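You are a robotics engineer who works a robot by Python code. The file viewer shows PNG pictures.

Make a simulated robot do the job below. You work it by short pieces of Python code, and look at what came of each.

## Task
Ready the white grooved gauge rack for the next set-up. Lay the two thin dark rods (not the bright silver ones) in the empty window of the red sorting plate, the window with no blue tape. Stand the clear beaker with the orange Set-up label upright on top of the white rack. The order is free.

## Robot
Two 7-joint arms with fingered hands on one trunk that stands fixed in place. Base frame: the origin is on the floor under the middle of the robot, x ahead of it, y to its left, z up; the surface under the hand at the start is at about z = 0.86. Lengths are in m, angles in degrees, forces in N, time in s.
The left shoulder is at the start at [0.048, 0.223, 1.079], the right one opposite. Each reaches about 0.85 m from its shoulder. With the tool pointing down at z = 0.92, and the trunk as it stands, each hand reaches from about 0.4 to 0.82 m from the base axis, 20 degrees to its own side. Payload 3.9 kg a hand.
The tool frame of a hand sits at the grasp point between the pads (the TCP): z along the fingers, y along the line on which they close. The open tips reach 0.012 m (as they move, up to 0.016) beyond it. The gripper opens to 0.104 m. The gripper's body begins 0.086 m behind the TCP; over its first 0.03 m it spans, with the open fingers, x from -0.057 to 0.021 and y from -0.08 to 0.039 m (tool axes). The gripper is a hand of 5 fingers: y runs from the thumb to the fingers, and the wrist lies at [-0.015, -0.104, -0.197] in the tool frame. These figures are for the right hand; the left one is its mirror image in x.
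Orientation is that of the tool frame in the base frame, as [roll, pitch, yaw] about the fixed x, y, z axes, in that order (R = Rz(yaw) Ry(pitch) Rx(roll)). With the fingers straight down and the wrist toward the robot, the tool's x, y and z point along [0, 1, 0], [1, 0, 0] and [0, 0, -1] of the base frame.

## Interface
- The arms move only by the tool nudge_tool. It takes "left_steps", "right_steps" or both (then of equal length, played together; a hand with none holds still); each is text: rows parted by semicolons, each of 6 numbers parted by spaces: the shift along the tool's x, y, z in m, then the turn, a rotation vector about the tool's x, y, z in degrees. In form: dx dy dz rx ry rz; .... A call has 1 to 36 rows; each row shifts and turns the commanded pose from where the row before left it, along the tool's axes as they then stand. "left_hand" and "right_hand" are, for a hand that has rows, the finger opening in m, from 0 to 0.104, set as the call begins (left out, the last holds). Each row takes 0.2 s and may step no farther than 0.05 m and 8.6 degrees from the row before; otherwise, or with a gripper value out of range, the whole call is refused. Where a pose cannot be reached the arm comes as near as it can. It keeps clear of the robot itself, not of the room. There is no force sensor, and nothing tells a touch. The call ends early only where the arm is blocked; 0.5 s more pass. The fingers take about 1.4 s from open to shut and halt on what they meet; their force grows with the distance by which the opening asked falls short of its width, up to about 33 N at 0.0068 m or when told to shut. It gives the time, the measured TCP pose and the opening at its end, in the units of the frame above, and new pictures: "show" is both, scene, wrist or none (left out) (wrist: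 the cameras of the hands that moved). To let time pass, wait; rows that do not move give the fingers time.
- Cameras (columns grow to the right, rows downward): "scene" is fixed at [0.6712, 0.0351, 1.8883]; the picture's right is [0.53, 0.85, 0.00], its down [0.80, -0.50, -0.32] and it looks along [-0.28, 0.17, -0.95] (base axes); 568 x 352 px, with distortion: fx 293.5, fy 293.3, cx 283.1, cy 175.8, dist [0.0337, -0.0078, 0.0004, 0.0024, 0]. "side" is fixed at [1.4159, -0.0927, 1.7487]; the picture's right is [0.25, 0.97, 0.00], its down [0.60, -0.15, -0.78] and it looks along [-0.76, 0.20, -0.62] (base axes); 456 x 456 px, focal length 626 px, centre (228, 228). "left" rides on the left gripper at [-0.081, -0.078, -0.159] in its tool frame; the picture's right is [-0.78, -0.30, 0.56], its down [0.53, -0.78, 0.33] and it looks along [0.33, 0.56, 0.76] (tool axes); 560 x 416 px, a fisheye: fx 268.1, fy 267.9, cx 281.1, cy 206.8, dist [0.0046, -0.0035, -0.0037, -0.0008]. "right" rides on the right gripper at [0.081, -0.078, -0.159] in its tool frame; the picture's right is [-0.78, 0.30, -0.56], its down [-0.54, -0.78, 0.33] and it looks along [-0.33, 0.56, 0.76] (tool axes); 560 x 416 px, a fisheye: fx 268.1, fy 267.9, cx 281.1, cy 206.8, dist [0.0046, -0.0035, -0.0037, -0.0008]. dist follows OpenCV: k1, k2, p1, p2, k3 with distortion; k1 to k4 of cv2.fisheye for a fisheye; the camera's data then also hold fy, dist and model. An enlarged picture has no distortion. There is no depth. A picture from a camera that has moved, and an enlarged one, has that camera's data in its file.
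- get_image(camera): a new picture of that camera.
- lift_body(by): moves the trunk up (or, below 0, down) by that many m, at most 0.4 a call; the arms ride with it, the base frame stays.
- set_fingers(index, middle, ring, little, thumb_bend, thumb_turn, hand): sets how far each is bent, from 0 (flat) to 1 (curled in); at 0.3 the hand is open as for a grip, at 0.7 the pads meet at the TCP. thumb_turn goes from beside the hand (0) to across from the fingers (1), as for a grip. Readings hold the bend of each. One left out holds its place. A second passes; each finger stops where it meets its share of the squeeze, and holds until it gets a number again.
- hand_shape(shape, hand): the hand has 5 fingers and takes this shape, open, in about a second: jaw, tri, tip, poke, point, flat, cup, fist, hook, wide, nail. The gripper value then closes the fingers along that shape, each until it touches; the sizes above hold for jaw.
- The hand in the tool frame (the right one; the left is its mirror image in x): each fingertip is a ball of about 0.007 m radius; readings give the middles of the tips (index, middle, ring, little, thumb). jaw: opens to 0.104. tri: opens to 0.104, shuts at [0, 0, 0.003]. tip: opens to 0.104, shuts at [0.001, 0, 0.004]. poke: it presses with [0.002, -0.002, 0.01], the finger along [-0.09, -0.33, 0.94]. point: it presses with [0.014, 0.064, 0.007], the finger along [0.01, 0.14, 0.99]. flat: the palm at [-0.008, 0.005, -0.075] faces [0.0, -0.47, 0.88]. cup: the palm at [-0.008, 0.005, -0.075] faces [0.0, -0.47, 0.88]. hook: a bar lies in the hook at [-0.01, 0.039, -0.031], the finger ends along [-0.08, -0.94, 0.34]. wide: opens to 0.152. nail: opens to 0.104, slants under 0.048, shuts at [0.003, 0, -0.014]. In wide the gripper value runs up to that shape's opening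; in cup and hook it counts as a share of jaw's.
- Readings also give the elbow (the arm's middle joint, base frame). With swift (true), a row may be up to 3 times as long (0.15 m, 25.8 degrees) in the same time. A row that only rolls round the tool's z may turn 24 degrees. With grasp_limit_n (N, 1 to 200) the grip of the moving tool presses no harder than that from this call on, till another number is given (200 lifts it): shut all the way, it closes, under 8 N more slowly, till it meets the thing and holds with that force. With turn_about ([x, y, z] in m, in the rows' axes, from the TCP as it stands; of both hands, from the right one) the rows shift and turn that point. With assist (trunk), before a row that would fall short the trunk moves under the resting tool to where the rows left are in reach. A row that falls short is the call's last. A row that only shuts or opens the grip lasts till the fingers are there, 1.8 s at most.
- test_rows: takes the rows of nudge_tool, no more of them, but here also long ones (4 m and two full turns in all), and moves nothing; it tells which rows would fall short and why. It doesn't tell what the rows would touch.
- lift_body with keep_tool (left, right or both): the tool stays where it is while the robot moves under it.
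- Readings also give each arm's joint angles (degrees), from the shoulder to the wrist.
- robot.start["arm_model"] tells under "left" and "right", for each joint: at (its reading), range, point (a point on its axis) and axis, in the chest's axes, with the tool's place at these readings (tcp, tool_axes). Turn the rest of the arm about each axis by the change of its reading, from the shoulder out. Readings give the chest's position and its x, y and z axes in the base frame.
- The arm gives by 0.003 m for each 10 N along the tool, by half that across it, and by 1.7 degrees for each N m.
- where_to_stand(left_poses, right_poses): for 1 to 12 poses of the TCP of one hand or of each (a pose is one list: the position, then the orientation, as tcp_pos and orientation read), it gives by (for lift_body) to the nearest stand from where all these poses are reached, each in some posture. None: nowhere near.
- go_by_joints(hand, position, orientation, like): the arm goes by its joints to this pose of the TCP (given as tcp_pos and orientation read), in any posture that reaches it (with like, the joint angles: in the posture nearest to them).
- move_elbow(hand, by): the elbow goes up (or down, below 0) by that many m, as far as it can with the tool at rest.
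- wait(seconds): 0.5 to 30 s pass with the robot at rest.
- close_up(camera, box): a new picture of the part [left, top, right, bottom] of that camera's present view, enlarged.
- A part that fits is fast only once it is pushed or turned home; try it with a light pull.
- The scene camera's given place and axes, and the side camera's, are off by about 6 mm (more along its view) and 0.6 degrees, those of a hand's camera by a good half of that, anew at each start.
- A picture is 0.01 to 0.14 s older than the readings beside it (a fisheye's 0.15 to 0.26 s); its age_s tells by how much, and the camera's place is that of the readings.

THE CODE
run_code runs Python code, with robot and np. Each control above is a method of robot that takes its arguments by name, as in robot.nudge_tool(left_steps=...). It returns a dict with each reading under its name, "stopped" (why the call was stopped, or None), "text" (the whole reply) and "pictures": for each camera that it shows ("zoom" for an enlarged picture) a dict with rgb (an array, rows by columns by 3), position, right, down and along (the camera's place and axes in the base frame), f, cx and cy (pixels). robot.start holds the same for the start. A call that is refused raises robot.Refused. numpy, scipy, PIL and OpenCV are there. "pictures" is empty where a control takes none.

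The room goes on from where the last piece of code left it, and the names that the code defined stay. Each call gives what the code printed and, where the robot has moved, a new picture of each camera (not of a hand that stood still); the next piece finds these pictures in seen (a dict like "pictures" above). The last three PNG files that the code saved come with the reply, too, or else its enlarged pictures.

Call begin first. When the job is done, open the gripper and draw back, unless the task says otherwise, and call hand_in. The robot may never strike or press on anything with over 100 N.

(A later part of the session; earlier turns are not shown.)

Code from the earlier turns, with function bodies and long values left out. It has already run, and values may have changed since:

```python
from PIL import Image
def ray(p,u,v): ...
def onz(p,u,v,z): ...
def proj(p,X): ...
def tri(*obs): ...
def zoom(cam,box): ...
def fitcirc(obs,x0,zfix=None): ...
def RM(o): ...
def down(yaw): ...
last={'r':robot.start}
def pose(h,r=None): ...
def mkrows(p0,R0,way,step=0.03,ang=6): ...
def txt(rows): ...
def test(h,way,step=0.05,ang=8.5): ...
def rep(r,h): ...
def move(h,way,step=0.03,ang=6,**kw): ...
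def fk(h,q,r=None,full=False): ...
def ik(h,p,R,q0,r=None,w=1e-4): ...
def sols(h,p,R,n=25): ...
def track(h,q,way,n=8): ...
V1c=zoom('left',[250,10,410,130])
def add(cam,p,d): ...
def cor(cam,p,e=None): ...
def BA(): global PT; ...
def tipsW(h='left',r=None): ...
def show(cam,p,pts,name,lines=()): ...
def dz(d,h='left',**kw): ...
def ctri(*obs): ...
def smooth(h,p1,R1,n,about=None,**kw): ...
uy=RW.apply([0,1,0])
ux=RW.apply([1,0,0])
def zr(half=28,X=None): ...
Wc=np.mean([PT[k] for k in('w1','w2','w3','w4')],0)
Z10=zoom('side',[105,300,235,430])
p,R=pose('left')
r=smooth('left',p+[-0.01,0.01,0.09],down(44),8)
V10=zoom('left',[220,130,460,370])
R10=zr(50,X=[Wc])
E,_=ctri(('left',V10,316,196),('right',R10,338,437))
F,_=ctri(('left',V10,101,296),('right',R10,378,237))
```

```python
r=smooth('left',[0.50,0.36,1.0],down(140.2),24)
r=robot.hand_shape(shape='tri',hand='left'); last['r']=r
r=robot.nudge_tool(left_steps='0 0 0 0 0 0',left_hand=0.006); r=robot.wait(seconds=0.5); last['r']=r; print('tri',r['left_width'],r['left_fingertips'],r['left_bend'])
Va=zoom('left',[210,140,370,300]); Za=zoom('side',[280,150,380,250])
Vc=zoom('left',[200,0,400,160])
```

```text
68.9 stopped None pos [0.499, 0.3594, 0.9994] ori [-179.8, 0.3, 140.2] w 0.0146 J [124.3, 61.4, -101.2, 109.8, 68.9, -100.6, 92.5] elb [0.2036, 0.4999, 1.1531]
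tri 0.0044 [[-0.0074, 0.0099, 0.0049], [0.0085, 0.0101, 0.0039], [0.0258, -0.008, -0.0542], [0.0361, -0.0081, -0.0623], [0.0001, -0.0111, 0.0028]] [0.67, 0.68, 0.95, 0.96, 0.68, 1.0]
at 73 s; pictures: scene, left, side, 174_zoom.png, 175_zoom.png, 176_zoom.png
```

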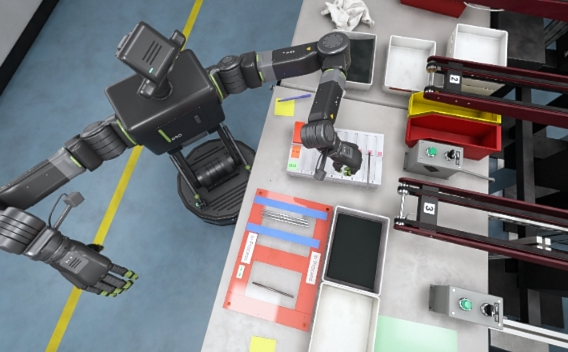

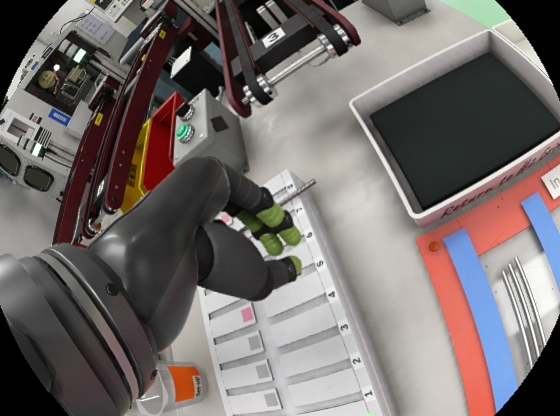

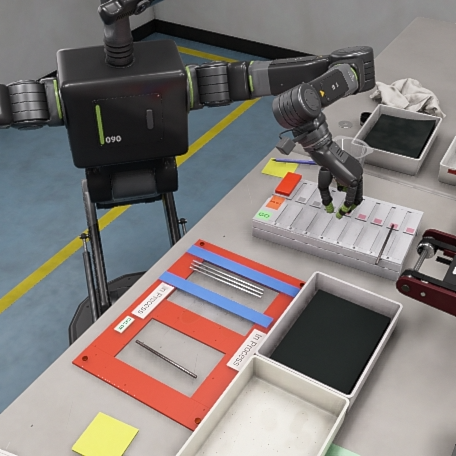

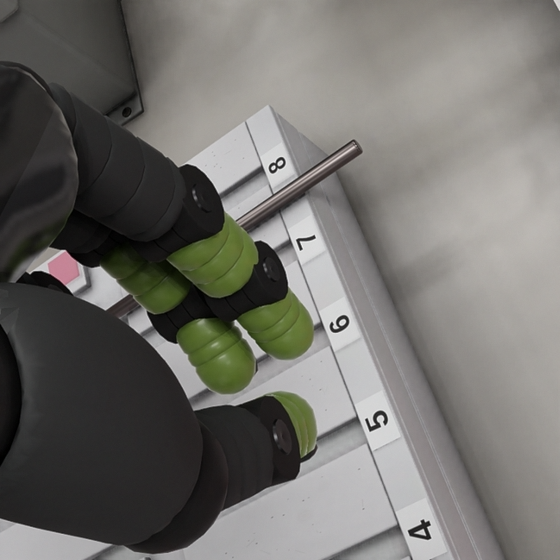

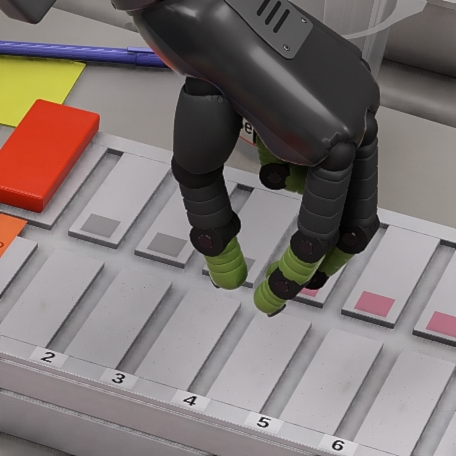

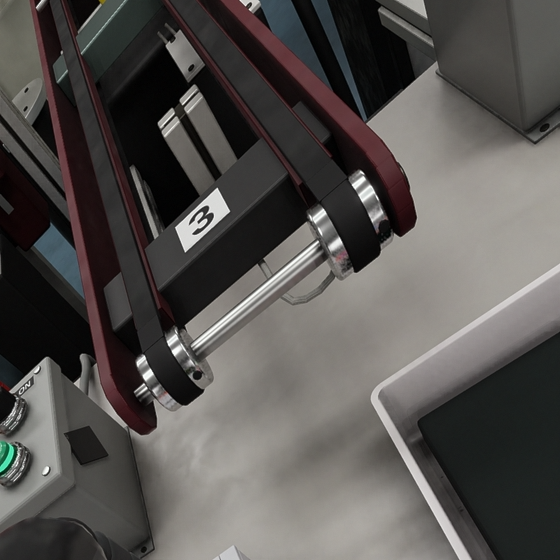

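```python
cB=(PT['Bf']+PT['Bn'])/2; dB=PT['Bn']-PT['Bf']; yawB=np.degrees(np.arctan2(dB[1],dB[0]))+180; RB=down(yawB); print(cB,yawB)
for n,a,b in [('L tip',(143,501),(143,434)),('L shaft',(133,459),(140,392)),('R tip',(428,271),(402,236)),('screw',(208,431),(197,376))]:
    X,_=ctri(('left',V1c,*a),('left',Vc,*b)); print(n,X,_,RB.inv().apply(X-cB))
Zk=zoom('scene',[350,150,450,240])
e=(PT['Bn']-PT['Bf']);e/=np.linalg.norm(e)
for uv in [(270,105),(431,540)]:
    X=onz(cor('left',Va),*uv,0.911); print('edge',X,(PT['Bn']-X)@e)
print(onz(cor('left',Va),357,147,0.914))
```

```text
[0.5303 0.4657 0.9137] 140.15927509835382
L tip [0.6162 0.493  0.9894] [0.0001, 0.0001] [-0.0484  0.076  -0.0757]
L shaft [0.6389 0.5064 0.9936] [0.0007, 0.0007] [-0.0573  0.1009 -0.0798]
R tip [0.7311 0.3919 0.9809] [0.0001, 0.0001] [-0.2014  0.072  -0.0672]
screw [0.6468 0.4636 0.9963] [0.0002, 0.0002] [-0.0907  0.0731 -0.0826]
edge [0.5924 0.4691 0.911 ] 0.02358472130550228
edge [0.4762 0.3429 0.911 ] 0.03199259460598419
[0.5833 0.4206 0.914 ]
at 73 s; pictures: 178_zoom.png
```

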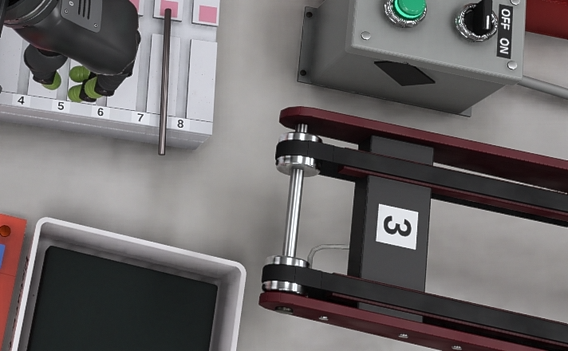

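```python
r=robot.hand_shape(shape='tip',hand='left'); last['r']=r
r=robot.nudge_tool(left_steps='0 0 0 0 0 0',left_hand=0.018); r=robot.wait(seconds=0.8); last['r']=r; print('tip',r['left_width'],r['left_fingertips'],r['left_bend'])
g1=PT['Bn']-0.011*e
mid=np.array(r['left_fingertips'])[[0,4]].mean(0); print(mid)
t=g1-RB.apply(mid)
r=smooth('left',t+[0,0,0.03],RB,12)
r=robot.wait(seconds=0.5); last['r']=r; print(RB.inv().apply(tipsW()[[0,4]]-g1))
Vb=zoom('left',[220,170,360,310]); Zb=zoom('side',[345,195,425,275])
show('left',Vb,np.vstack([tipsW()[[0,4]],g1,PT['Bn'],PT['7'],PT['8']]),'a.png')
show('side',Zb,np.vstack([tipsW()[[0,4]],g1,PT['Bn'],PT['7'],PT['8']]),'b.png')
```

```text
tip 0.0163 [[-0.0011, 0.0157, 0.0043], [0.009, -0.0043, -0.0474], [0.0249, -0.0065, -0.0564], [0.036, -0.0085, -0.0623], [0.0006, -0.0171, 0.0028]] [0.62, 0.93, 0.95, 0.96, 0.64, 1.0]
[-0.0003 -0.0007  0.0036]
80.1 stopped None pos [0.5745, 0.4297, 0.9477] ori [-179.9, 0.0, 140.2] w 0.0163 J [115.5, 59.1, -104.0, 90.3, 62.8, -85.4, 81.3] elb [0.2244, 0.4957, 1.1351]
[[-0.0006  0.0163 -0.0292]
 [ 0.0011 -0.0165 -0.0308]]
at 81 s; pictures: scene, left, side, a.png, b.png
```

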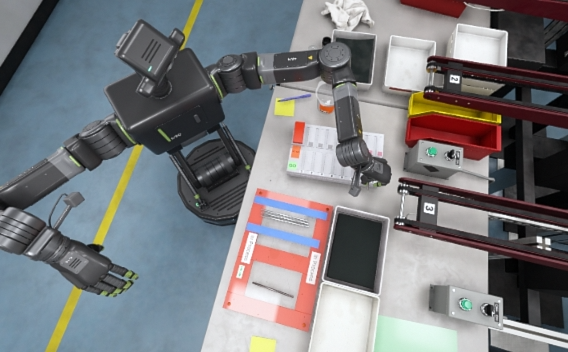

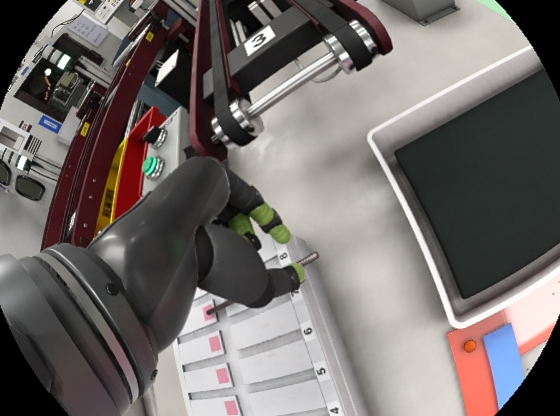

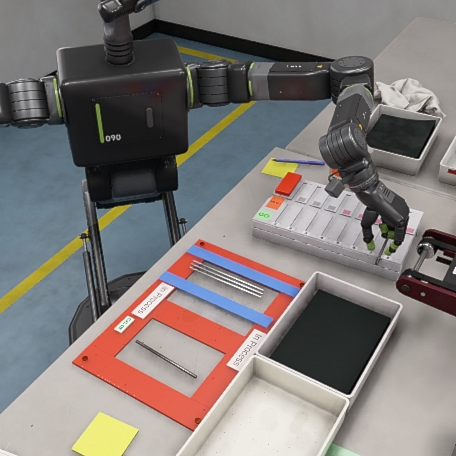

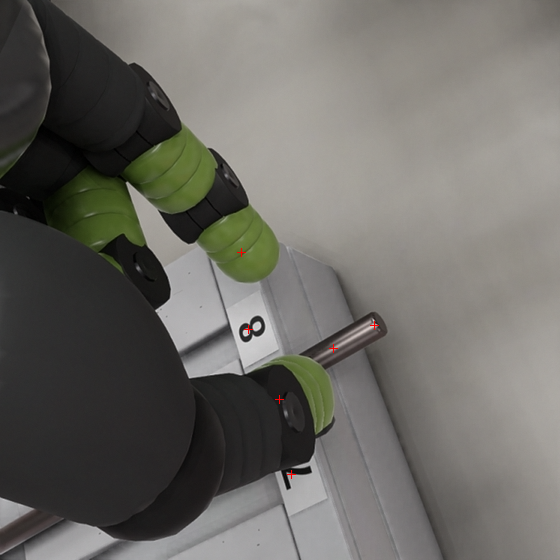

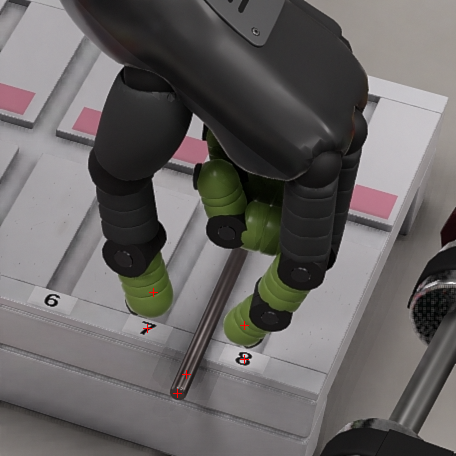

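```python
p,R=pose('left')
r=smooth('left',p+[0,0,-0.030],None,6)
r=robot.wait(seconds=0.5); last['r']=r; print(RB.inv().apply(tipsW()[[0,4]]-g1))
Vb=zoom('left',[230,190,350,310]); Zb=zoom('side',[345,205,425,285])
```

```text
82.2 stopped None pos [0.5762, 0.4306, 0.9158] ori [-179.9, 0.0, 140.0] w 0.0163 J [111.9, 59.5, -104.5, 91.0, 60.6, -82.7, 83.7] elb [0.223, 0.4938, 1.1226]
[[-0.0007  0.0185  0.0023]
 [ 0.001  -0.0143  0.0008]]
at 83 s; pictures: scene, left, side, 191_zoom.png, 192_zoom.png
```

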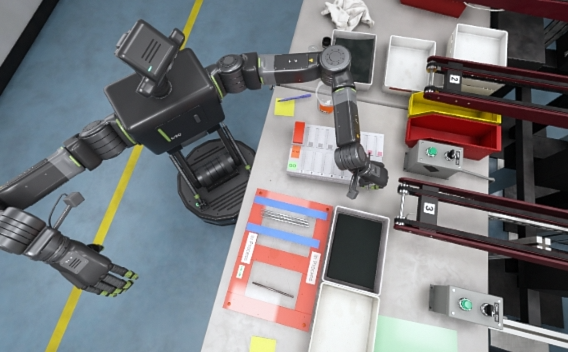

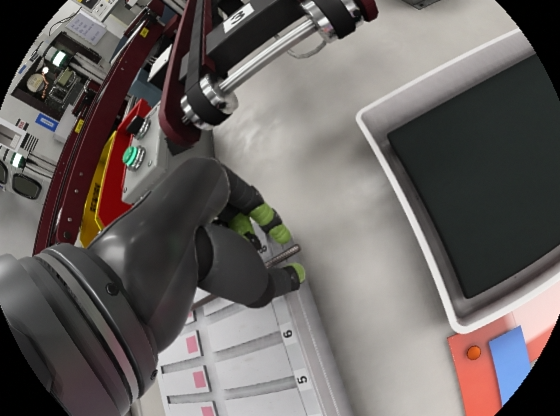

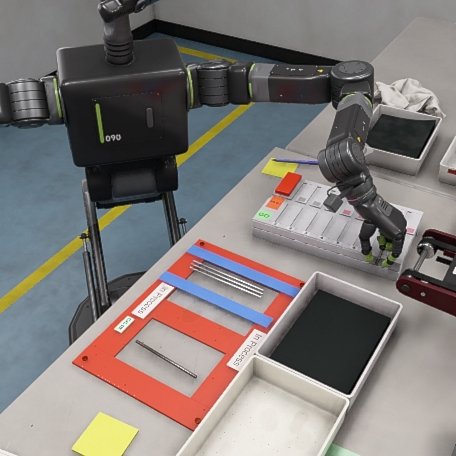

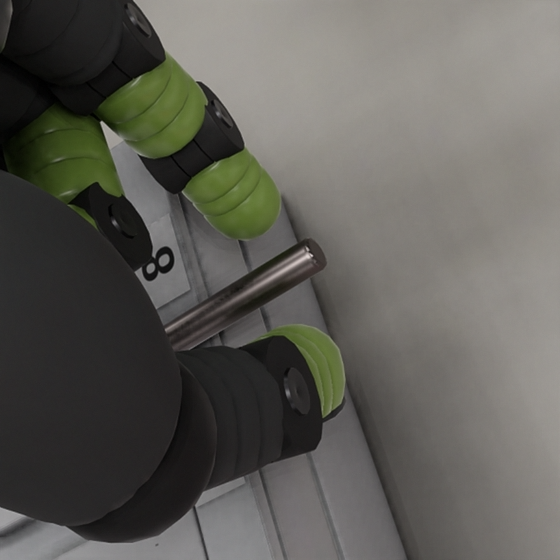

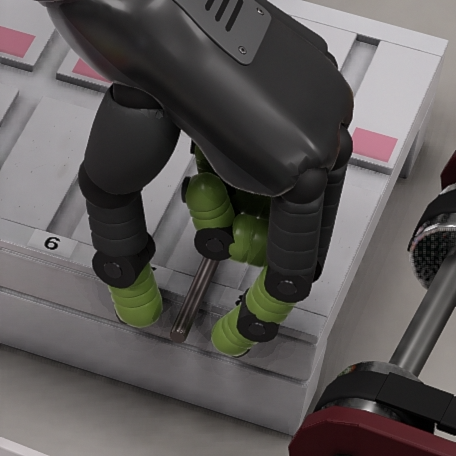

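```python
for n,a,b in [('index',(243,202),(231,336)),('thumb',(297,375),(138,304)),('end',(315,252),(178,337))]:
    X,_=ctri(('left',Vb,*a),('side',Zb,*b)); print(n,_,RB.inv().apply(X-g1))
r=robot.nudge_tool(left_steps='0 -0.001 -0.001 0 0 0; 0 0 0 0 0 0'); last['r']=r; rep(r,'left')
r=robot.nudge_tool(left_steps='0 0 0 0 0 0',left_hand=0.0,grasp_limit_n=6); r=robot.wait(seconds=1.0); last['r']=r; rep(r,'left'); print(r['left_fingertips'])
Vb=zoom('left',[180,190,350,360]); Zb=zoom('side',[345,205,425,285])
```

```text
index [0.0002, 0.0002] [-0.0011  0.0168  0.0017]
thumb [0.0003, 0.0003] [-0.0011 -0.0168 -0.0006]
end [0.0002, 0.0002] [-0.0112  0.0004  0.0002]
83.2 stopped None pos [0.5751, 0.4299, 0.9172] ori [180.0, 0.0, 140.2] w 0.0163 J [112.0, 59.5, -104.5, 91.1, 60.6, -82.9, 83.7] elb [0.2238, 0.4951, 1.122]
85.4 stopped None pos [0.5749, 0.4299, 0.9173] ori [180.0, 0.0, 140.2] w 0.0 J [112.0, 59.6, -104.4, 91.2, 60.6, -82.9, 83.7] elb [0.2238, 0.4951, 1.122]
[[-0.0011, 0.0075, 0.0052], [0.0085, -0.0044, -0.0563], [0.0251, -0.0063, -0.0641], [0.036, -0.006, -0.0696], [0.0004, -0.0082, 0.0029]]
at 85 s; pictures: scene, left, side, 197_zoom.png, 198_zoom.png
```

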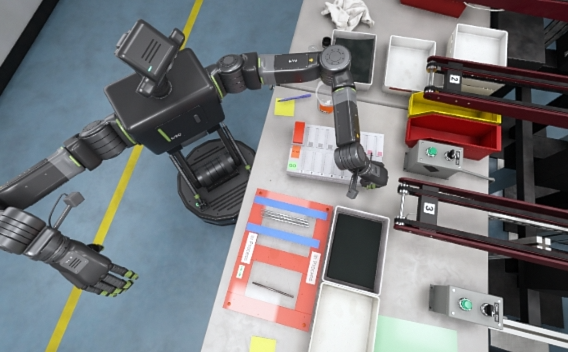

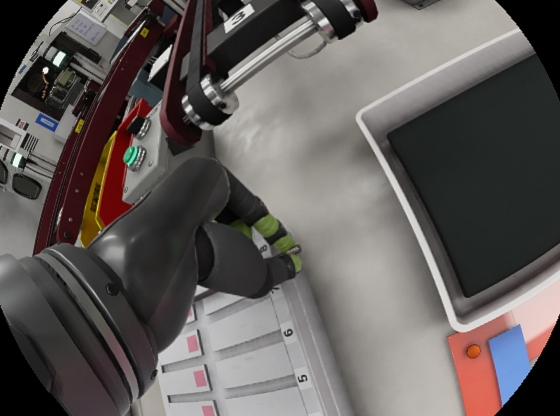

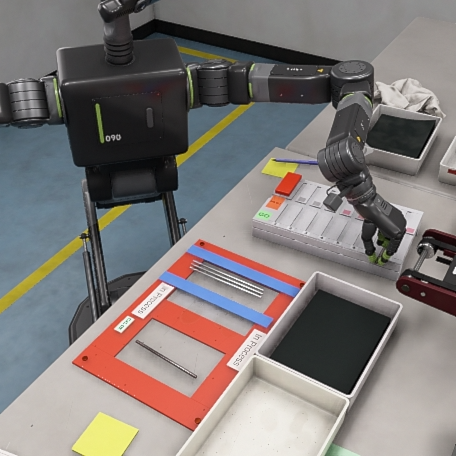

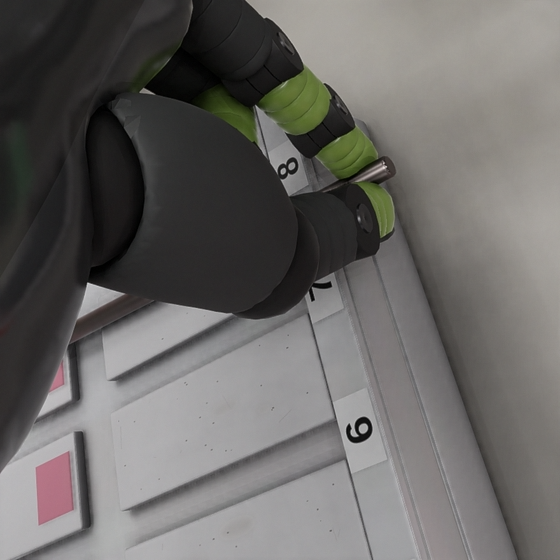

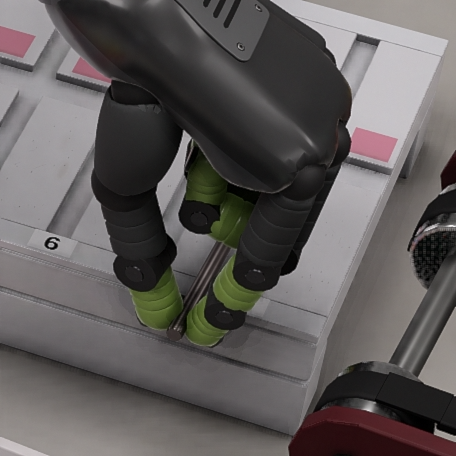

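```python
X,_=ctri(('left',Vb,388,166),('side',Zb,175,335)); print('end',_,RB.inv().apply(X-g1))
for uv in [(85,327),(130,306)]:
    X=onz(cor('left',Vb),*uv,0.9137); print(RB.inv().apply(X-g1))
Vb2=zoom('left',[255,215,325,285]); Zc5=zoom('scene',[340,135,410,200])
Rz=zr(20)
```

```text
end [0.0, 0.0] [-0.0121 -0.0007 -0.0009]
[0.1053 0.0059 0.0001]
[0.0849 0.004  0.0001]
at 85 s; pictures: 200_zoom.png, 201_zoom.png, 203_zoom.png
```

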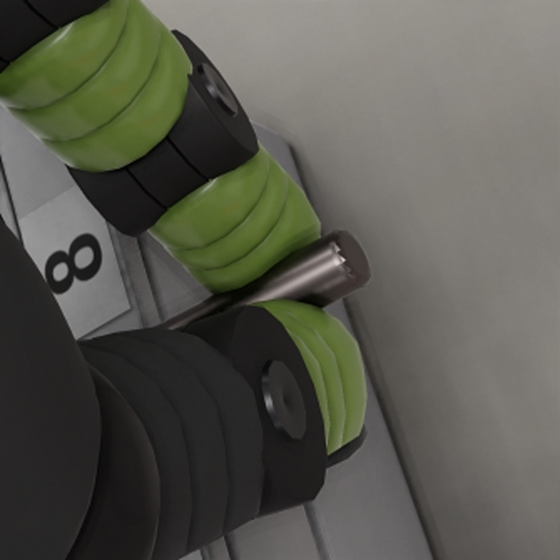

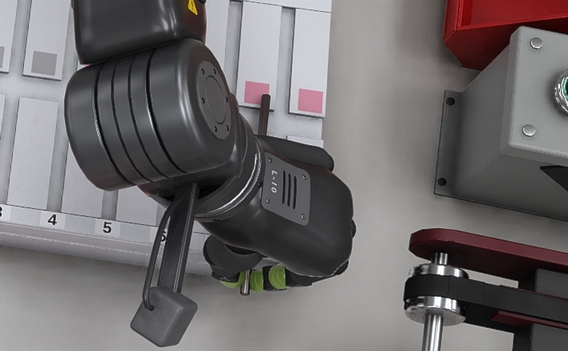

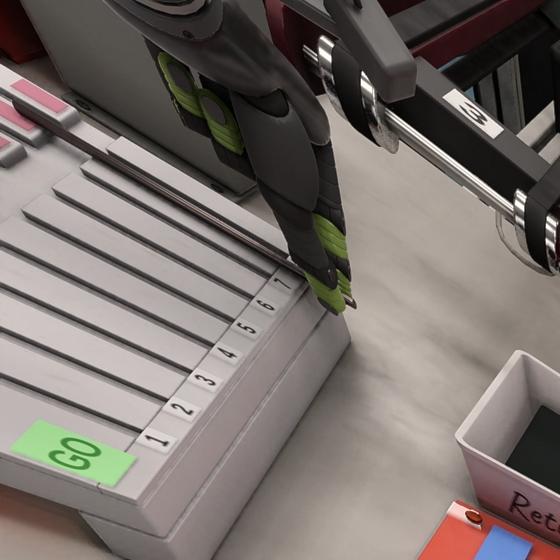

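```python
r=robot.nudge_tool(left_steps=txt([np.array([-0.026/8,0,0,0,0,-2.5/8])]*8)); last['r']=r; rep(r,'left'); print(r['left_fingertips'])
Vb=zoom('left',[180,190,350,360]); Zb=zoom('side',[340,205,420,285]); Rz=zr(20)
```

```text
87.4 stopped None pos [0.5934, 0.4138, 0.9176] ori [180.0, -0.4, 142.6] w 0.0 J [110.9, 54.6, -103.8, 86.7, 60.9, -84.6, 86.1] elb [0.2479, 0.4784, 1.1256]
[[-0.0024, 0.007, 0.0051], [0.0097, -0.0028, -0.0599], [0.0251, -0.0051, -0.0654], [0.0368, -0.006, -0.07], [0.0004, -0.0082, 0.0029]]
at 87 s; pictures: scene, left, side, 205_zoom.png, 206_zoom.png, 208_zoom.png
```

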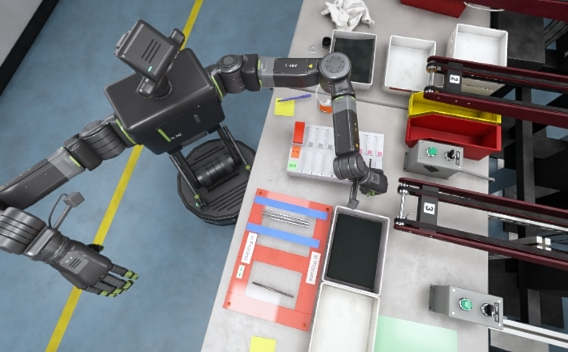

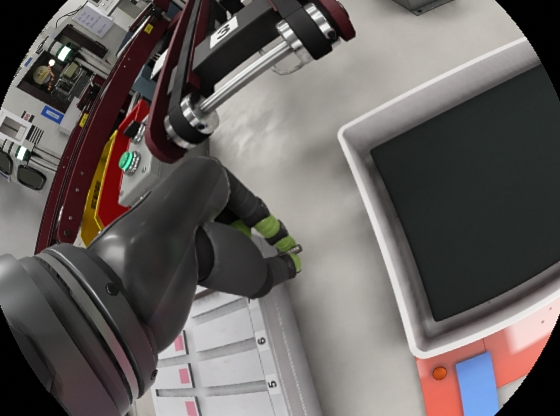

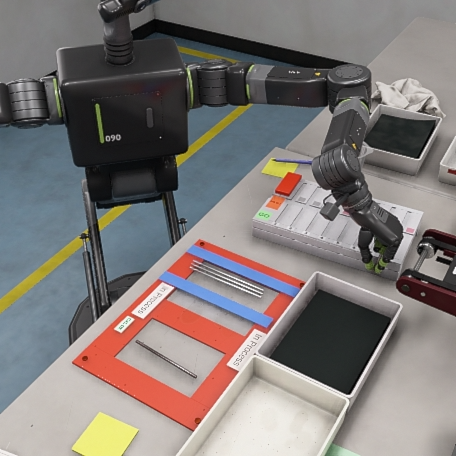

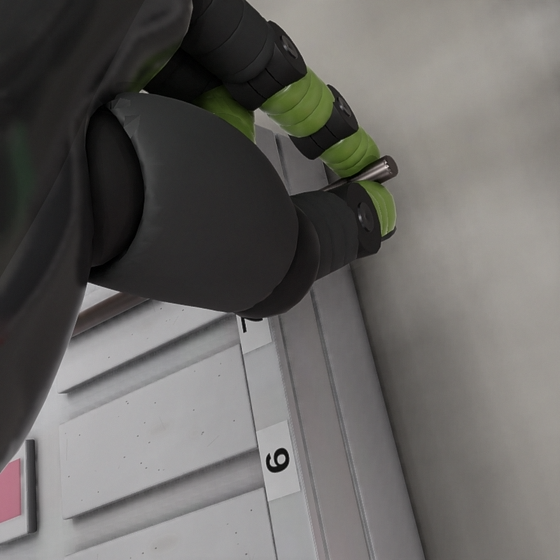

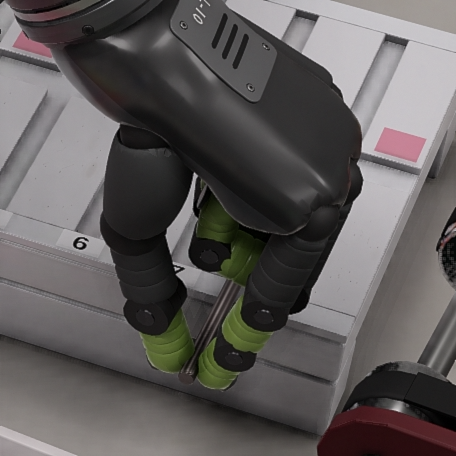

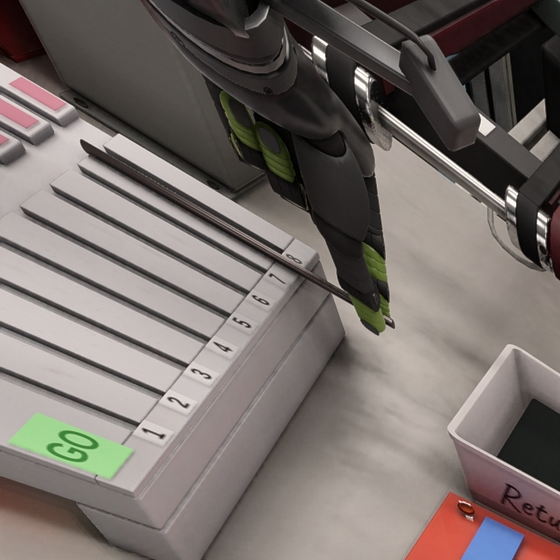

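```python
X,_=ctri(('left',Vb,389,165),('side',Zb,187,377),('right',Rz,392,323)); print('end',_,RB.inv().apply(X-g1))
F=onz(cor('right',Rz),84,145,0.9137); print('far',RB.inv().apply(F-g1),np.linalg.norm(F-X))
r=robot.nudge_tool(left_steps='0 0 0 0 0 0',left_hand=0.016); r=robot.wait(seconds=1.0); last['r']=r; rep(r,'left')
Zb=zoom('side',[340,205,420,285]); Rz=zr(20)
```

```text
end [0.002, 0.0011, 0.0013] [-0.0326  0.0004  0.0026]
far [ 0.1039 -0.0025  0.0001] 0.13654830565552323
90.0 stopped None pos [0.5935, 0.4133, 0.9176] ori [179.8, -0.2, 142.5] w 0.015 J [110.9, 54.5, -103.8, 86.7, 60.9, -84.5, 86.1] elb [0.2479, 0.4784, 1.1256]
at 90 s; pictures: scene, left, side, 212_zoom.png, 214_zoom.png
```

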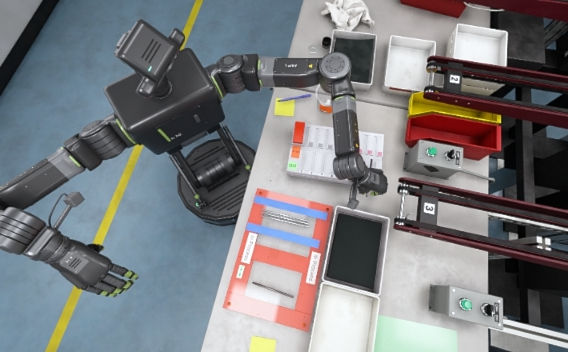

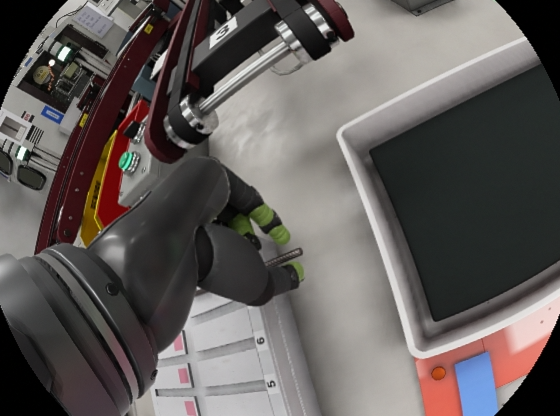

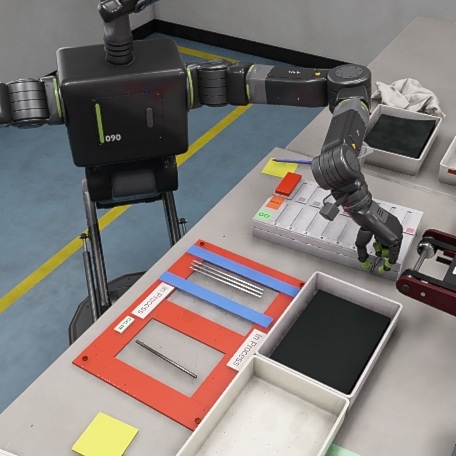

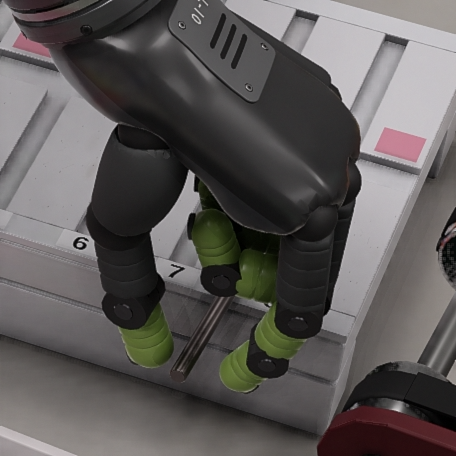

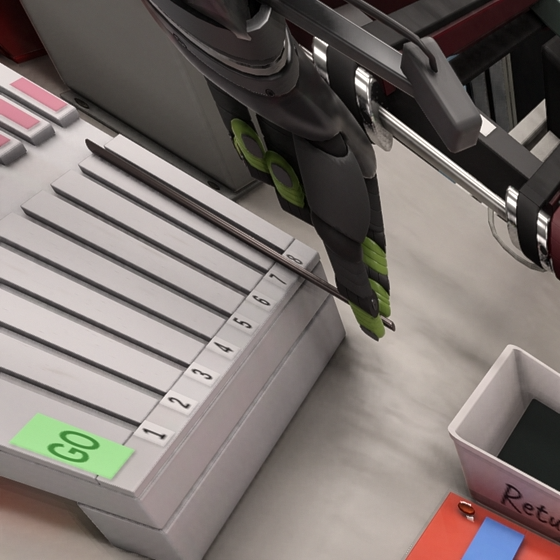

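```python
p,R=pose('left')
r=smooth('left',p+[0,0,0.035],None,5)
r=smooth('left',p+[0,0,0.06]+RB.apply([0.015,-0.05,0]),RB,7)
r=robot.hand_shape(shape='tri',hand='left'); last['r']=r
r=robot.nudge_tool(left_steps='0 0 0 0 0 0',left_hand=0.018); r=robot.wait(seconds=0.8); last['r']=r; print('tri',r['left_width'],r['left_fingertips'],r['left_bend'])
Vb=zoom('left',[190,160,350,320]); Zb=zoom('side',[340,205,420,285]); Zc5=zoom('scene',[335,140,405,205])
```

```text
91.3 stopped None pos [0.5949, 0.4114, 0.9531] ori [179.9, -0.4, 142.4] w 0.015 J [114.4, 53.7, -103.2, 85.4, 63.1, -87.3, 83.6] elb [0.2475, 0.4765, 1.1411]
92.9 stopped None pos [0.5482, 0.3868, 0.9767] ori [-179.8, 0.2, 140.3] w 0.0149 J [117.6, 58.6, -100.7, 98.4, 64.3, -93.6, 86.7] elb [0.2201, 0.4909, 1.1448]
tri 0.0172 [[-0.0085, 0.0164, 0.0039], [0.0085, 0.0159, 0.0042], [0.0254, -0.0066, -0.0556], [0.0363, -0.0081, -0.0619], [0.0003, -0.0165, 0.0032]] [0.63, 0.64, 0.95, 0.96, 0.64, 1.0]
at 97 s; pictures: scene, left, side, 223_zoom.png, 224_zoom.png, 225_zoom.png
```

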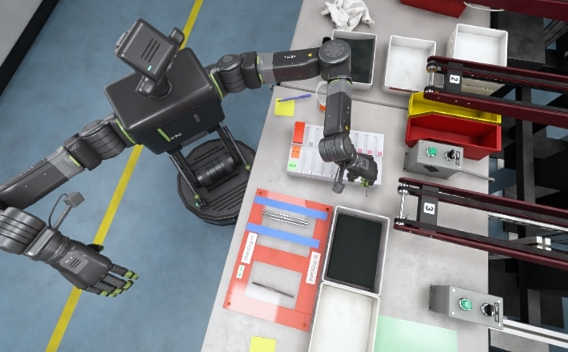

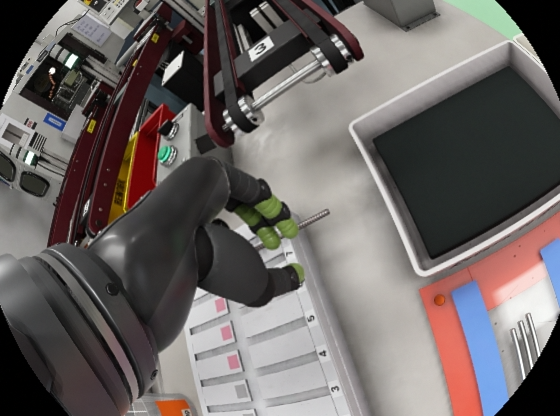

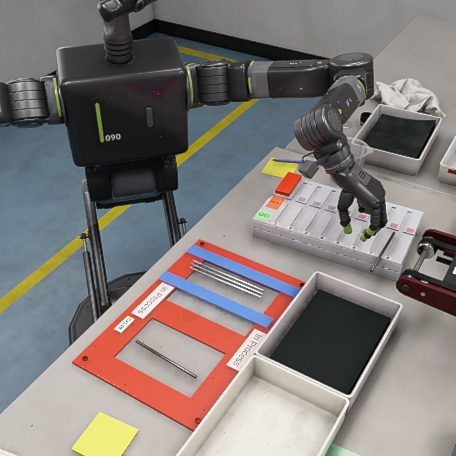

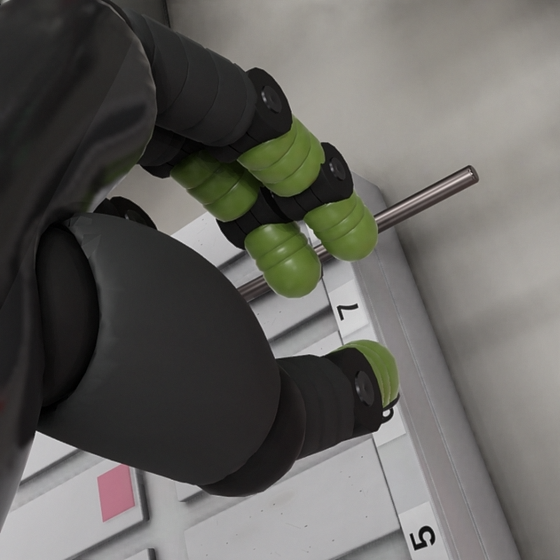

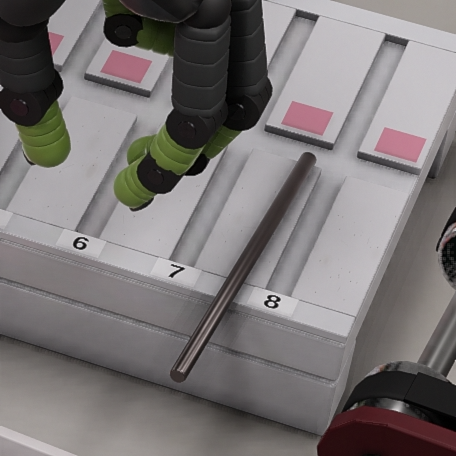

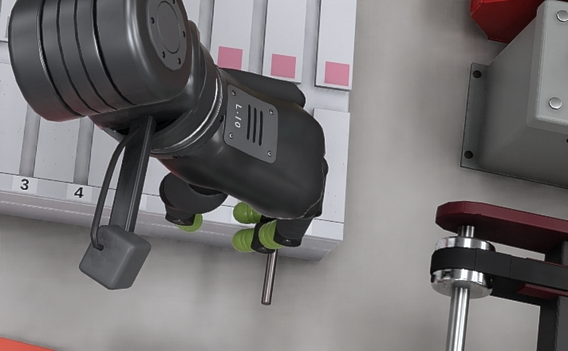

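```python
N,_=ctri(('left',Vb,473,174),('side',Zb,177,376),('scene',Zc5,266,302)); print(N,_,RB.inv().apply(N-g1))
F=onz(cor('side',Zb),308,160,0.9137); print(F,RB.inv().apply(F-g1),np.linalg.norm(F-N))
N=onz(cor('side',Zb),177,376,0.9137); print(N)
d=F-N; yaw2=np.degrees(np.arctan2(d[1],d[0])); print(yaw2); R2=down(yaw2); d/=np.linalg.norm(d)
edge=PT['Bn']-0.025*e; print('overhang',(N-edge)@e)
g2=N+d*((N-edge)@e-0.021)
mid=np.array([0,-0.0002,0.0036]); t=g2-R2.apply(mid)
r=smooth('left',t+[0,0,0.03],R2,8)
r=robot.wait(seconds=0.5); last['r']=r; print(R2.inv().apply(tipsW()[[0,1,4]]-g2))
r=smooth('left',t+[0,0,0.001],R2,6)
r=robot.wait(seconds=0.5); last['r']=r; print(R2.inv().apply(tipsW()[[0,1,4]]-g2))
Vb=zoom('left',[230,190,350,310]); Zb=zoom('side',[345,205,425,285]); Rz=zr(20)
```

```text
[0.5995 0.4035 0.9131] [0.0003, 0.0003, 0.0005] [-0.0349 -0.0034  0.0007]
[0.5025 0.4996 0.9137] [0.1011 0.0082 0.0001] 0.13654582870785162
[0.6001 0.4028 0.9137]
135.26956700560285
overhang 0.04982698748916976
98.9 stopped None pos [0.5808, 0.423, 0.9464] ori [179.9, -0.3, 135.4] w 0.0172 J [115.3, 59.0, -103.7, 90.3, 63.0, -83.0, 77.3] elb [0.2236, 0.4944, 1.1349]
[[-0.0095  0.0176 -0.0283]
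 [ 0.0075  0.017  -0.0281]
 [-0.0008 -0.0154 -0.029 ]]
100.9 stopped None pos [0.5789, 0.4238, 0.9193] ori [179.8, 0.4, 135.4] w 0.0172 J [112.2, 59.8, -104.0, 91.5, 60.9, -80.4, 79.8] elb [0.2223, 0.4953, 1.1248]
[[-0.0075  0.0165 -0.0016]
 [ 0.0095  0.0159 -0.0012]
 [ 0.0012 -0.0165 -0.0021]]
at 101 s; pictures: scene, left, side, 233_zoom.png, 234_zoom.png, 236_zoom.png
```

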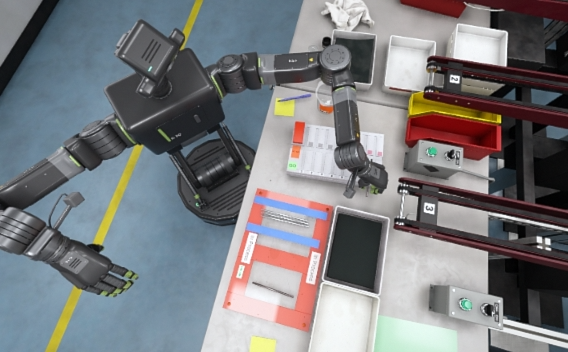

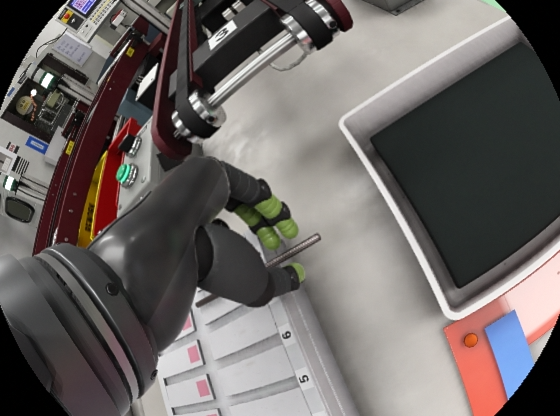

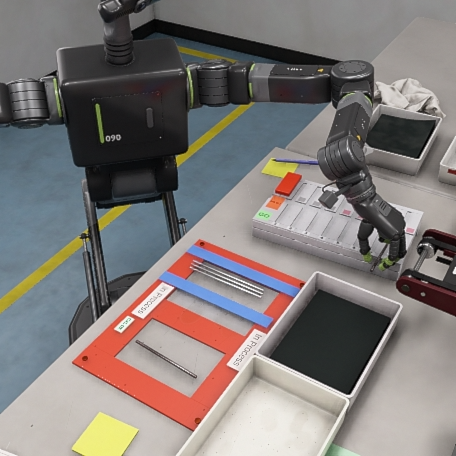

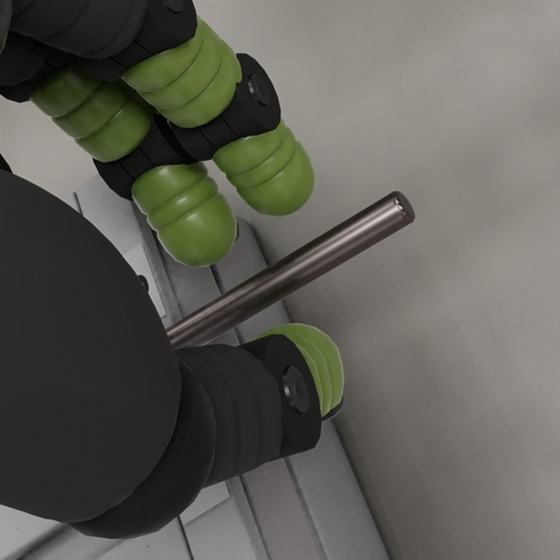

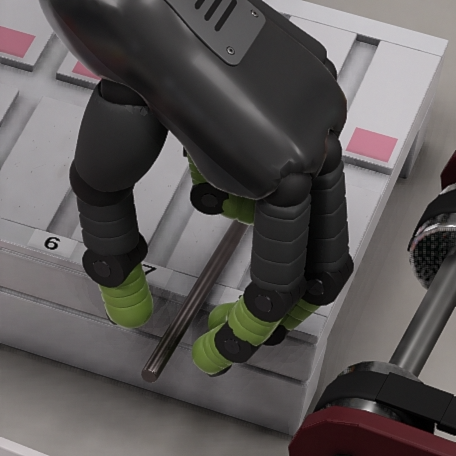

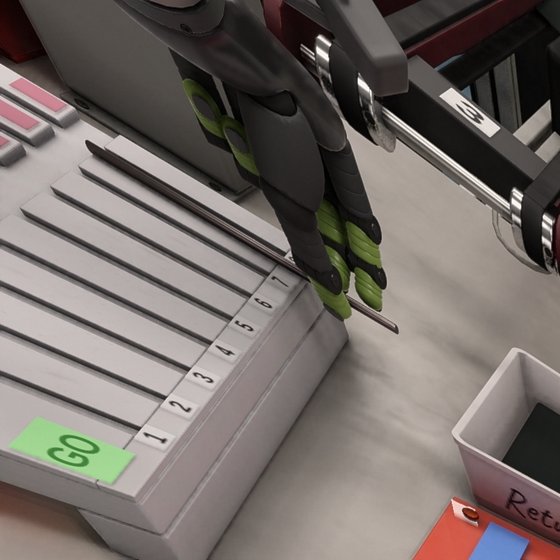

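```python
r=dz(-0.002); print(R2.inv().apply(tipsW()[[0,1,4]]-g2))
r=robot.nudge_tool(left_steps='0 0 0 0 0 0',left_hand=0.0,grasp_limit_n=6); r=robot.wait(seconds=0.7); last['r']=r; rep(r,'left'); print(r['left_fingertips'])
r=robot.nudge_tool(left_steps='0 0 0 0 0 0',left_hand=0.0,grasp_limit_n=15); r=robot.wait(seconds=0.7); last['r']=r; rep(r,'left'); print(r['left_fingertips'])
Rz0=zr(20)
r=robot.nudge_tool(left_steps='0 0 -0.003 0 0 0; 0 0 -0.003 0 0 0; 0 0 -0.003 0 0 0'); last['r']=r; rep(r,'left'); print(r['left_fingertips'])
Vb=zoom('left',[180,190,350,360]); Zb=zoom('side',[345,205,425,285]); Rz=zr(20)
```

```text
None [0.5806, 0.4233, 0.9182] [179.8, 0.3, 135.4] 0.0172 [-0.0085, 0.0164, 0.0039] [0.0003, -0.0165, 0.0032] [0.63, 0.64, 0.95, 0.96, 0.64, 1.0]
[[-0.009   0.0172 -0.0007]
 [ 0.008   0.0167 -0.0003]
 [-0.0003 -0.0157 -0.0012]]
104.4 stopped None pos [0.5808, 0.4233, 0.9184] ori [179.9, 0.2, 135.5] w 0.0026 J [111.9, 59.8, -104.0, 91.4, 60.8, -80.1, 79.9] elb [0.221, 0.498, 1.1235]
[[-0.0093, 0.0077, 0.0041], [0.0092, 0.0095, 0.0035], [0.0249, -0.0063, -0.0653], [0.0359, -0.007, -0.0698], [-0.0003, -0.0084, 0.0025]]
105.9 stopped None pos [0.5807, 0.4234, 0.9182] ori [180.0, 0.3, 135.5] w 0.0 J [111.9, 59.8, -104.0, 91.4, 60.8, -80.1, 79.9] elb [0.221, 0.498, 1.1235]
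[[-0.009, 0.004, 0.0032], [0.0083, 0.0031, 0.0033], [0.0251, -0.0071, -0.0564], [0.0357, -0.0078, -0.0634], [-0.0001, -0.002, 0.0018]]
107.1 stopped None pos [0.5789, 0.4221, 0.9265] ori [180.0, 0.3, 135.5] w 0.0 J [112.6, 59.7, -103.5, 91.3, 61.3, -81.1, 79.3] elb [0.2231, 0.4951, 1.1233]
[[-0.009, 0.004, 0.0032], [0.0101, 0.0014, 0.0031], [0.0254, -0.005, -0.0647], [0.0372, -0.0059, -0.0698], [0.0003, 0.0001, 0.0014]]
at 107 s; pictures: scene, left, side, 246_zoom.png, 247_zoom.png, 249_zoom.png
```

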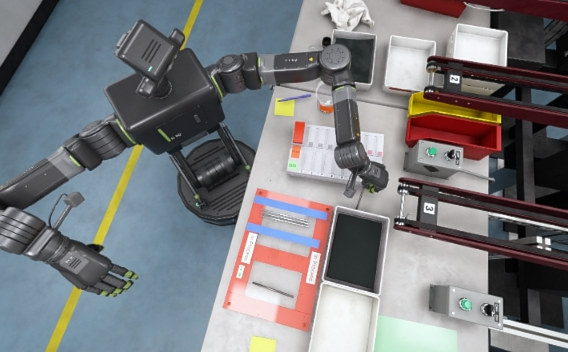

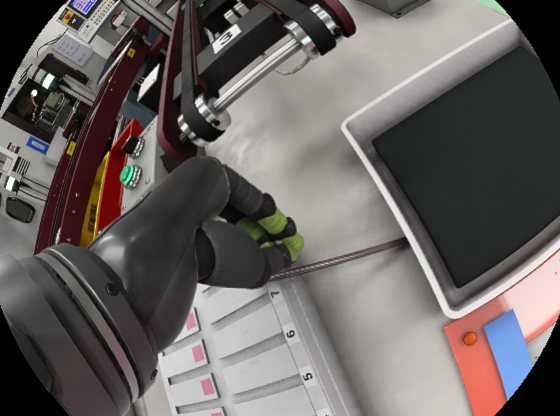

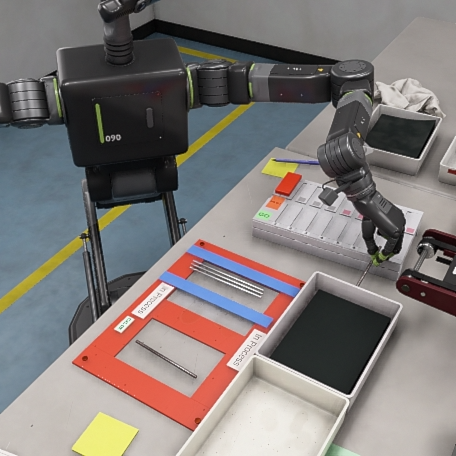

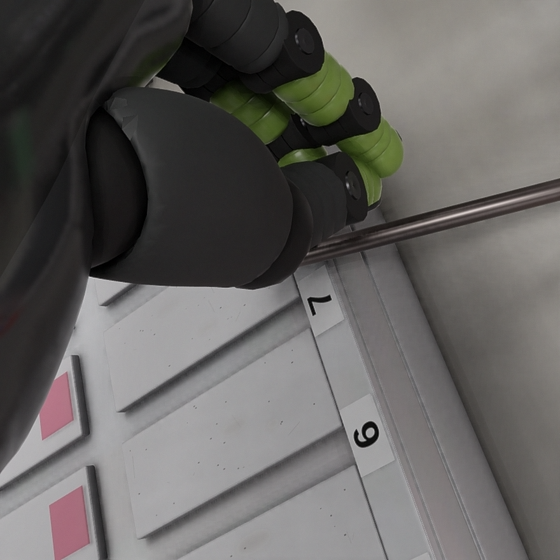

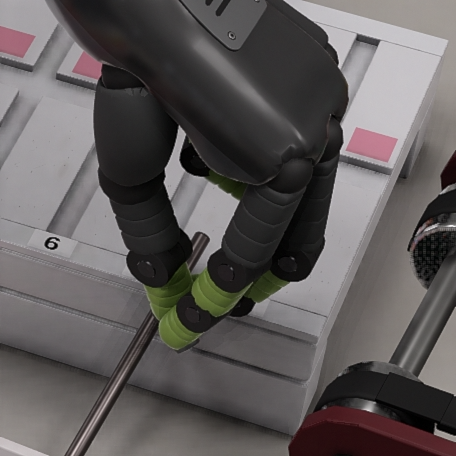

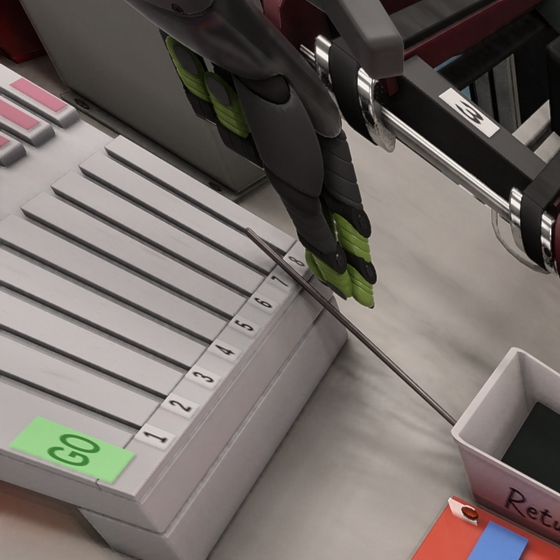

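```python
Image.fromarray(Rz0['rgb']).save('a.png')
p,R=pose('left')
r=smooth('left',p+[0,0,0.04],None,5)
Vd=zoom('left',[240,170,440,370]); Zd=zoom('side',[330,220,410,300]); Zcd=zoom('scene',[335,160,405,225])
Image.fromarray(np.hstack([Vd['rgb'],Rz0['rgb']])).save('a.png');Image.fromarray(Zd['rgb']).save('b.png');Image.fromarray(Zcd['rgb']).save('c.png')
```

```text
108.5 stopped None pos [0.5798, 0.4221, 0.9669] ori [180.0, 0.3, 135.5] w 0.0 J [117.2, 58.8, -103.0, 89.8, 64.2, -84.5, 76.2] elb [0.2202, 0.4922, 1.1415]
at 108 s; pictures: scene, left, side, a.png, b.png, c.png
```

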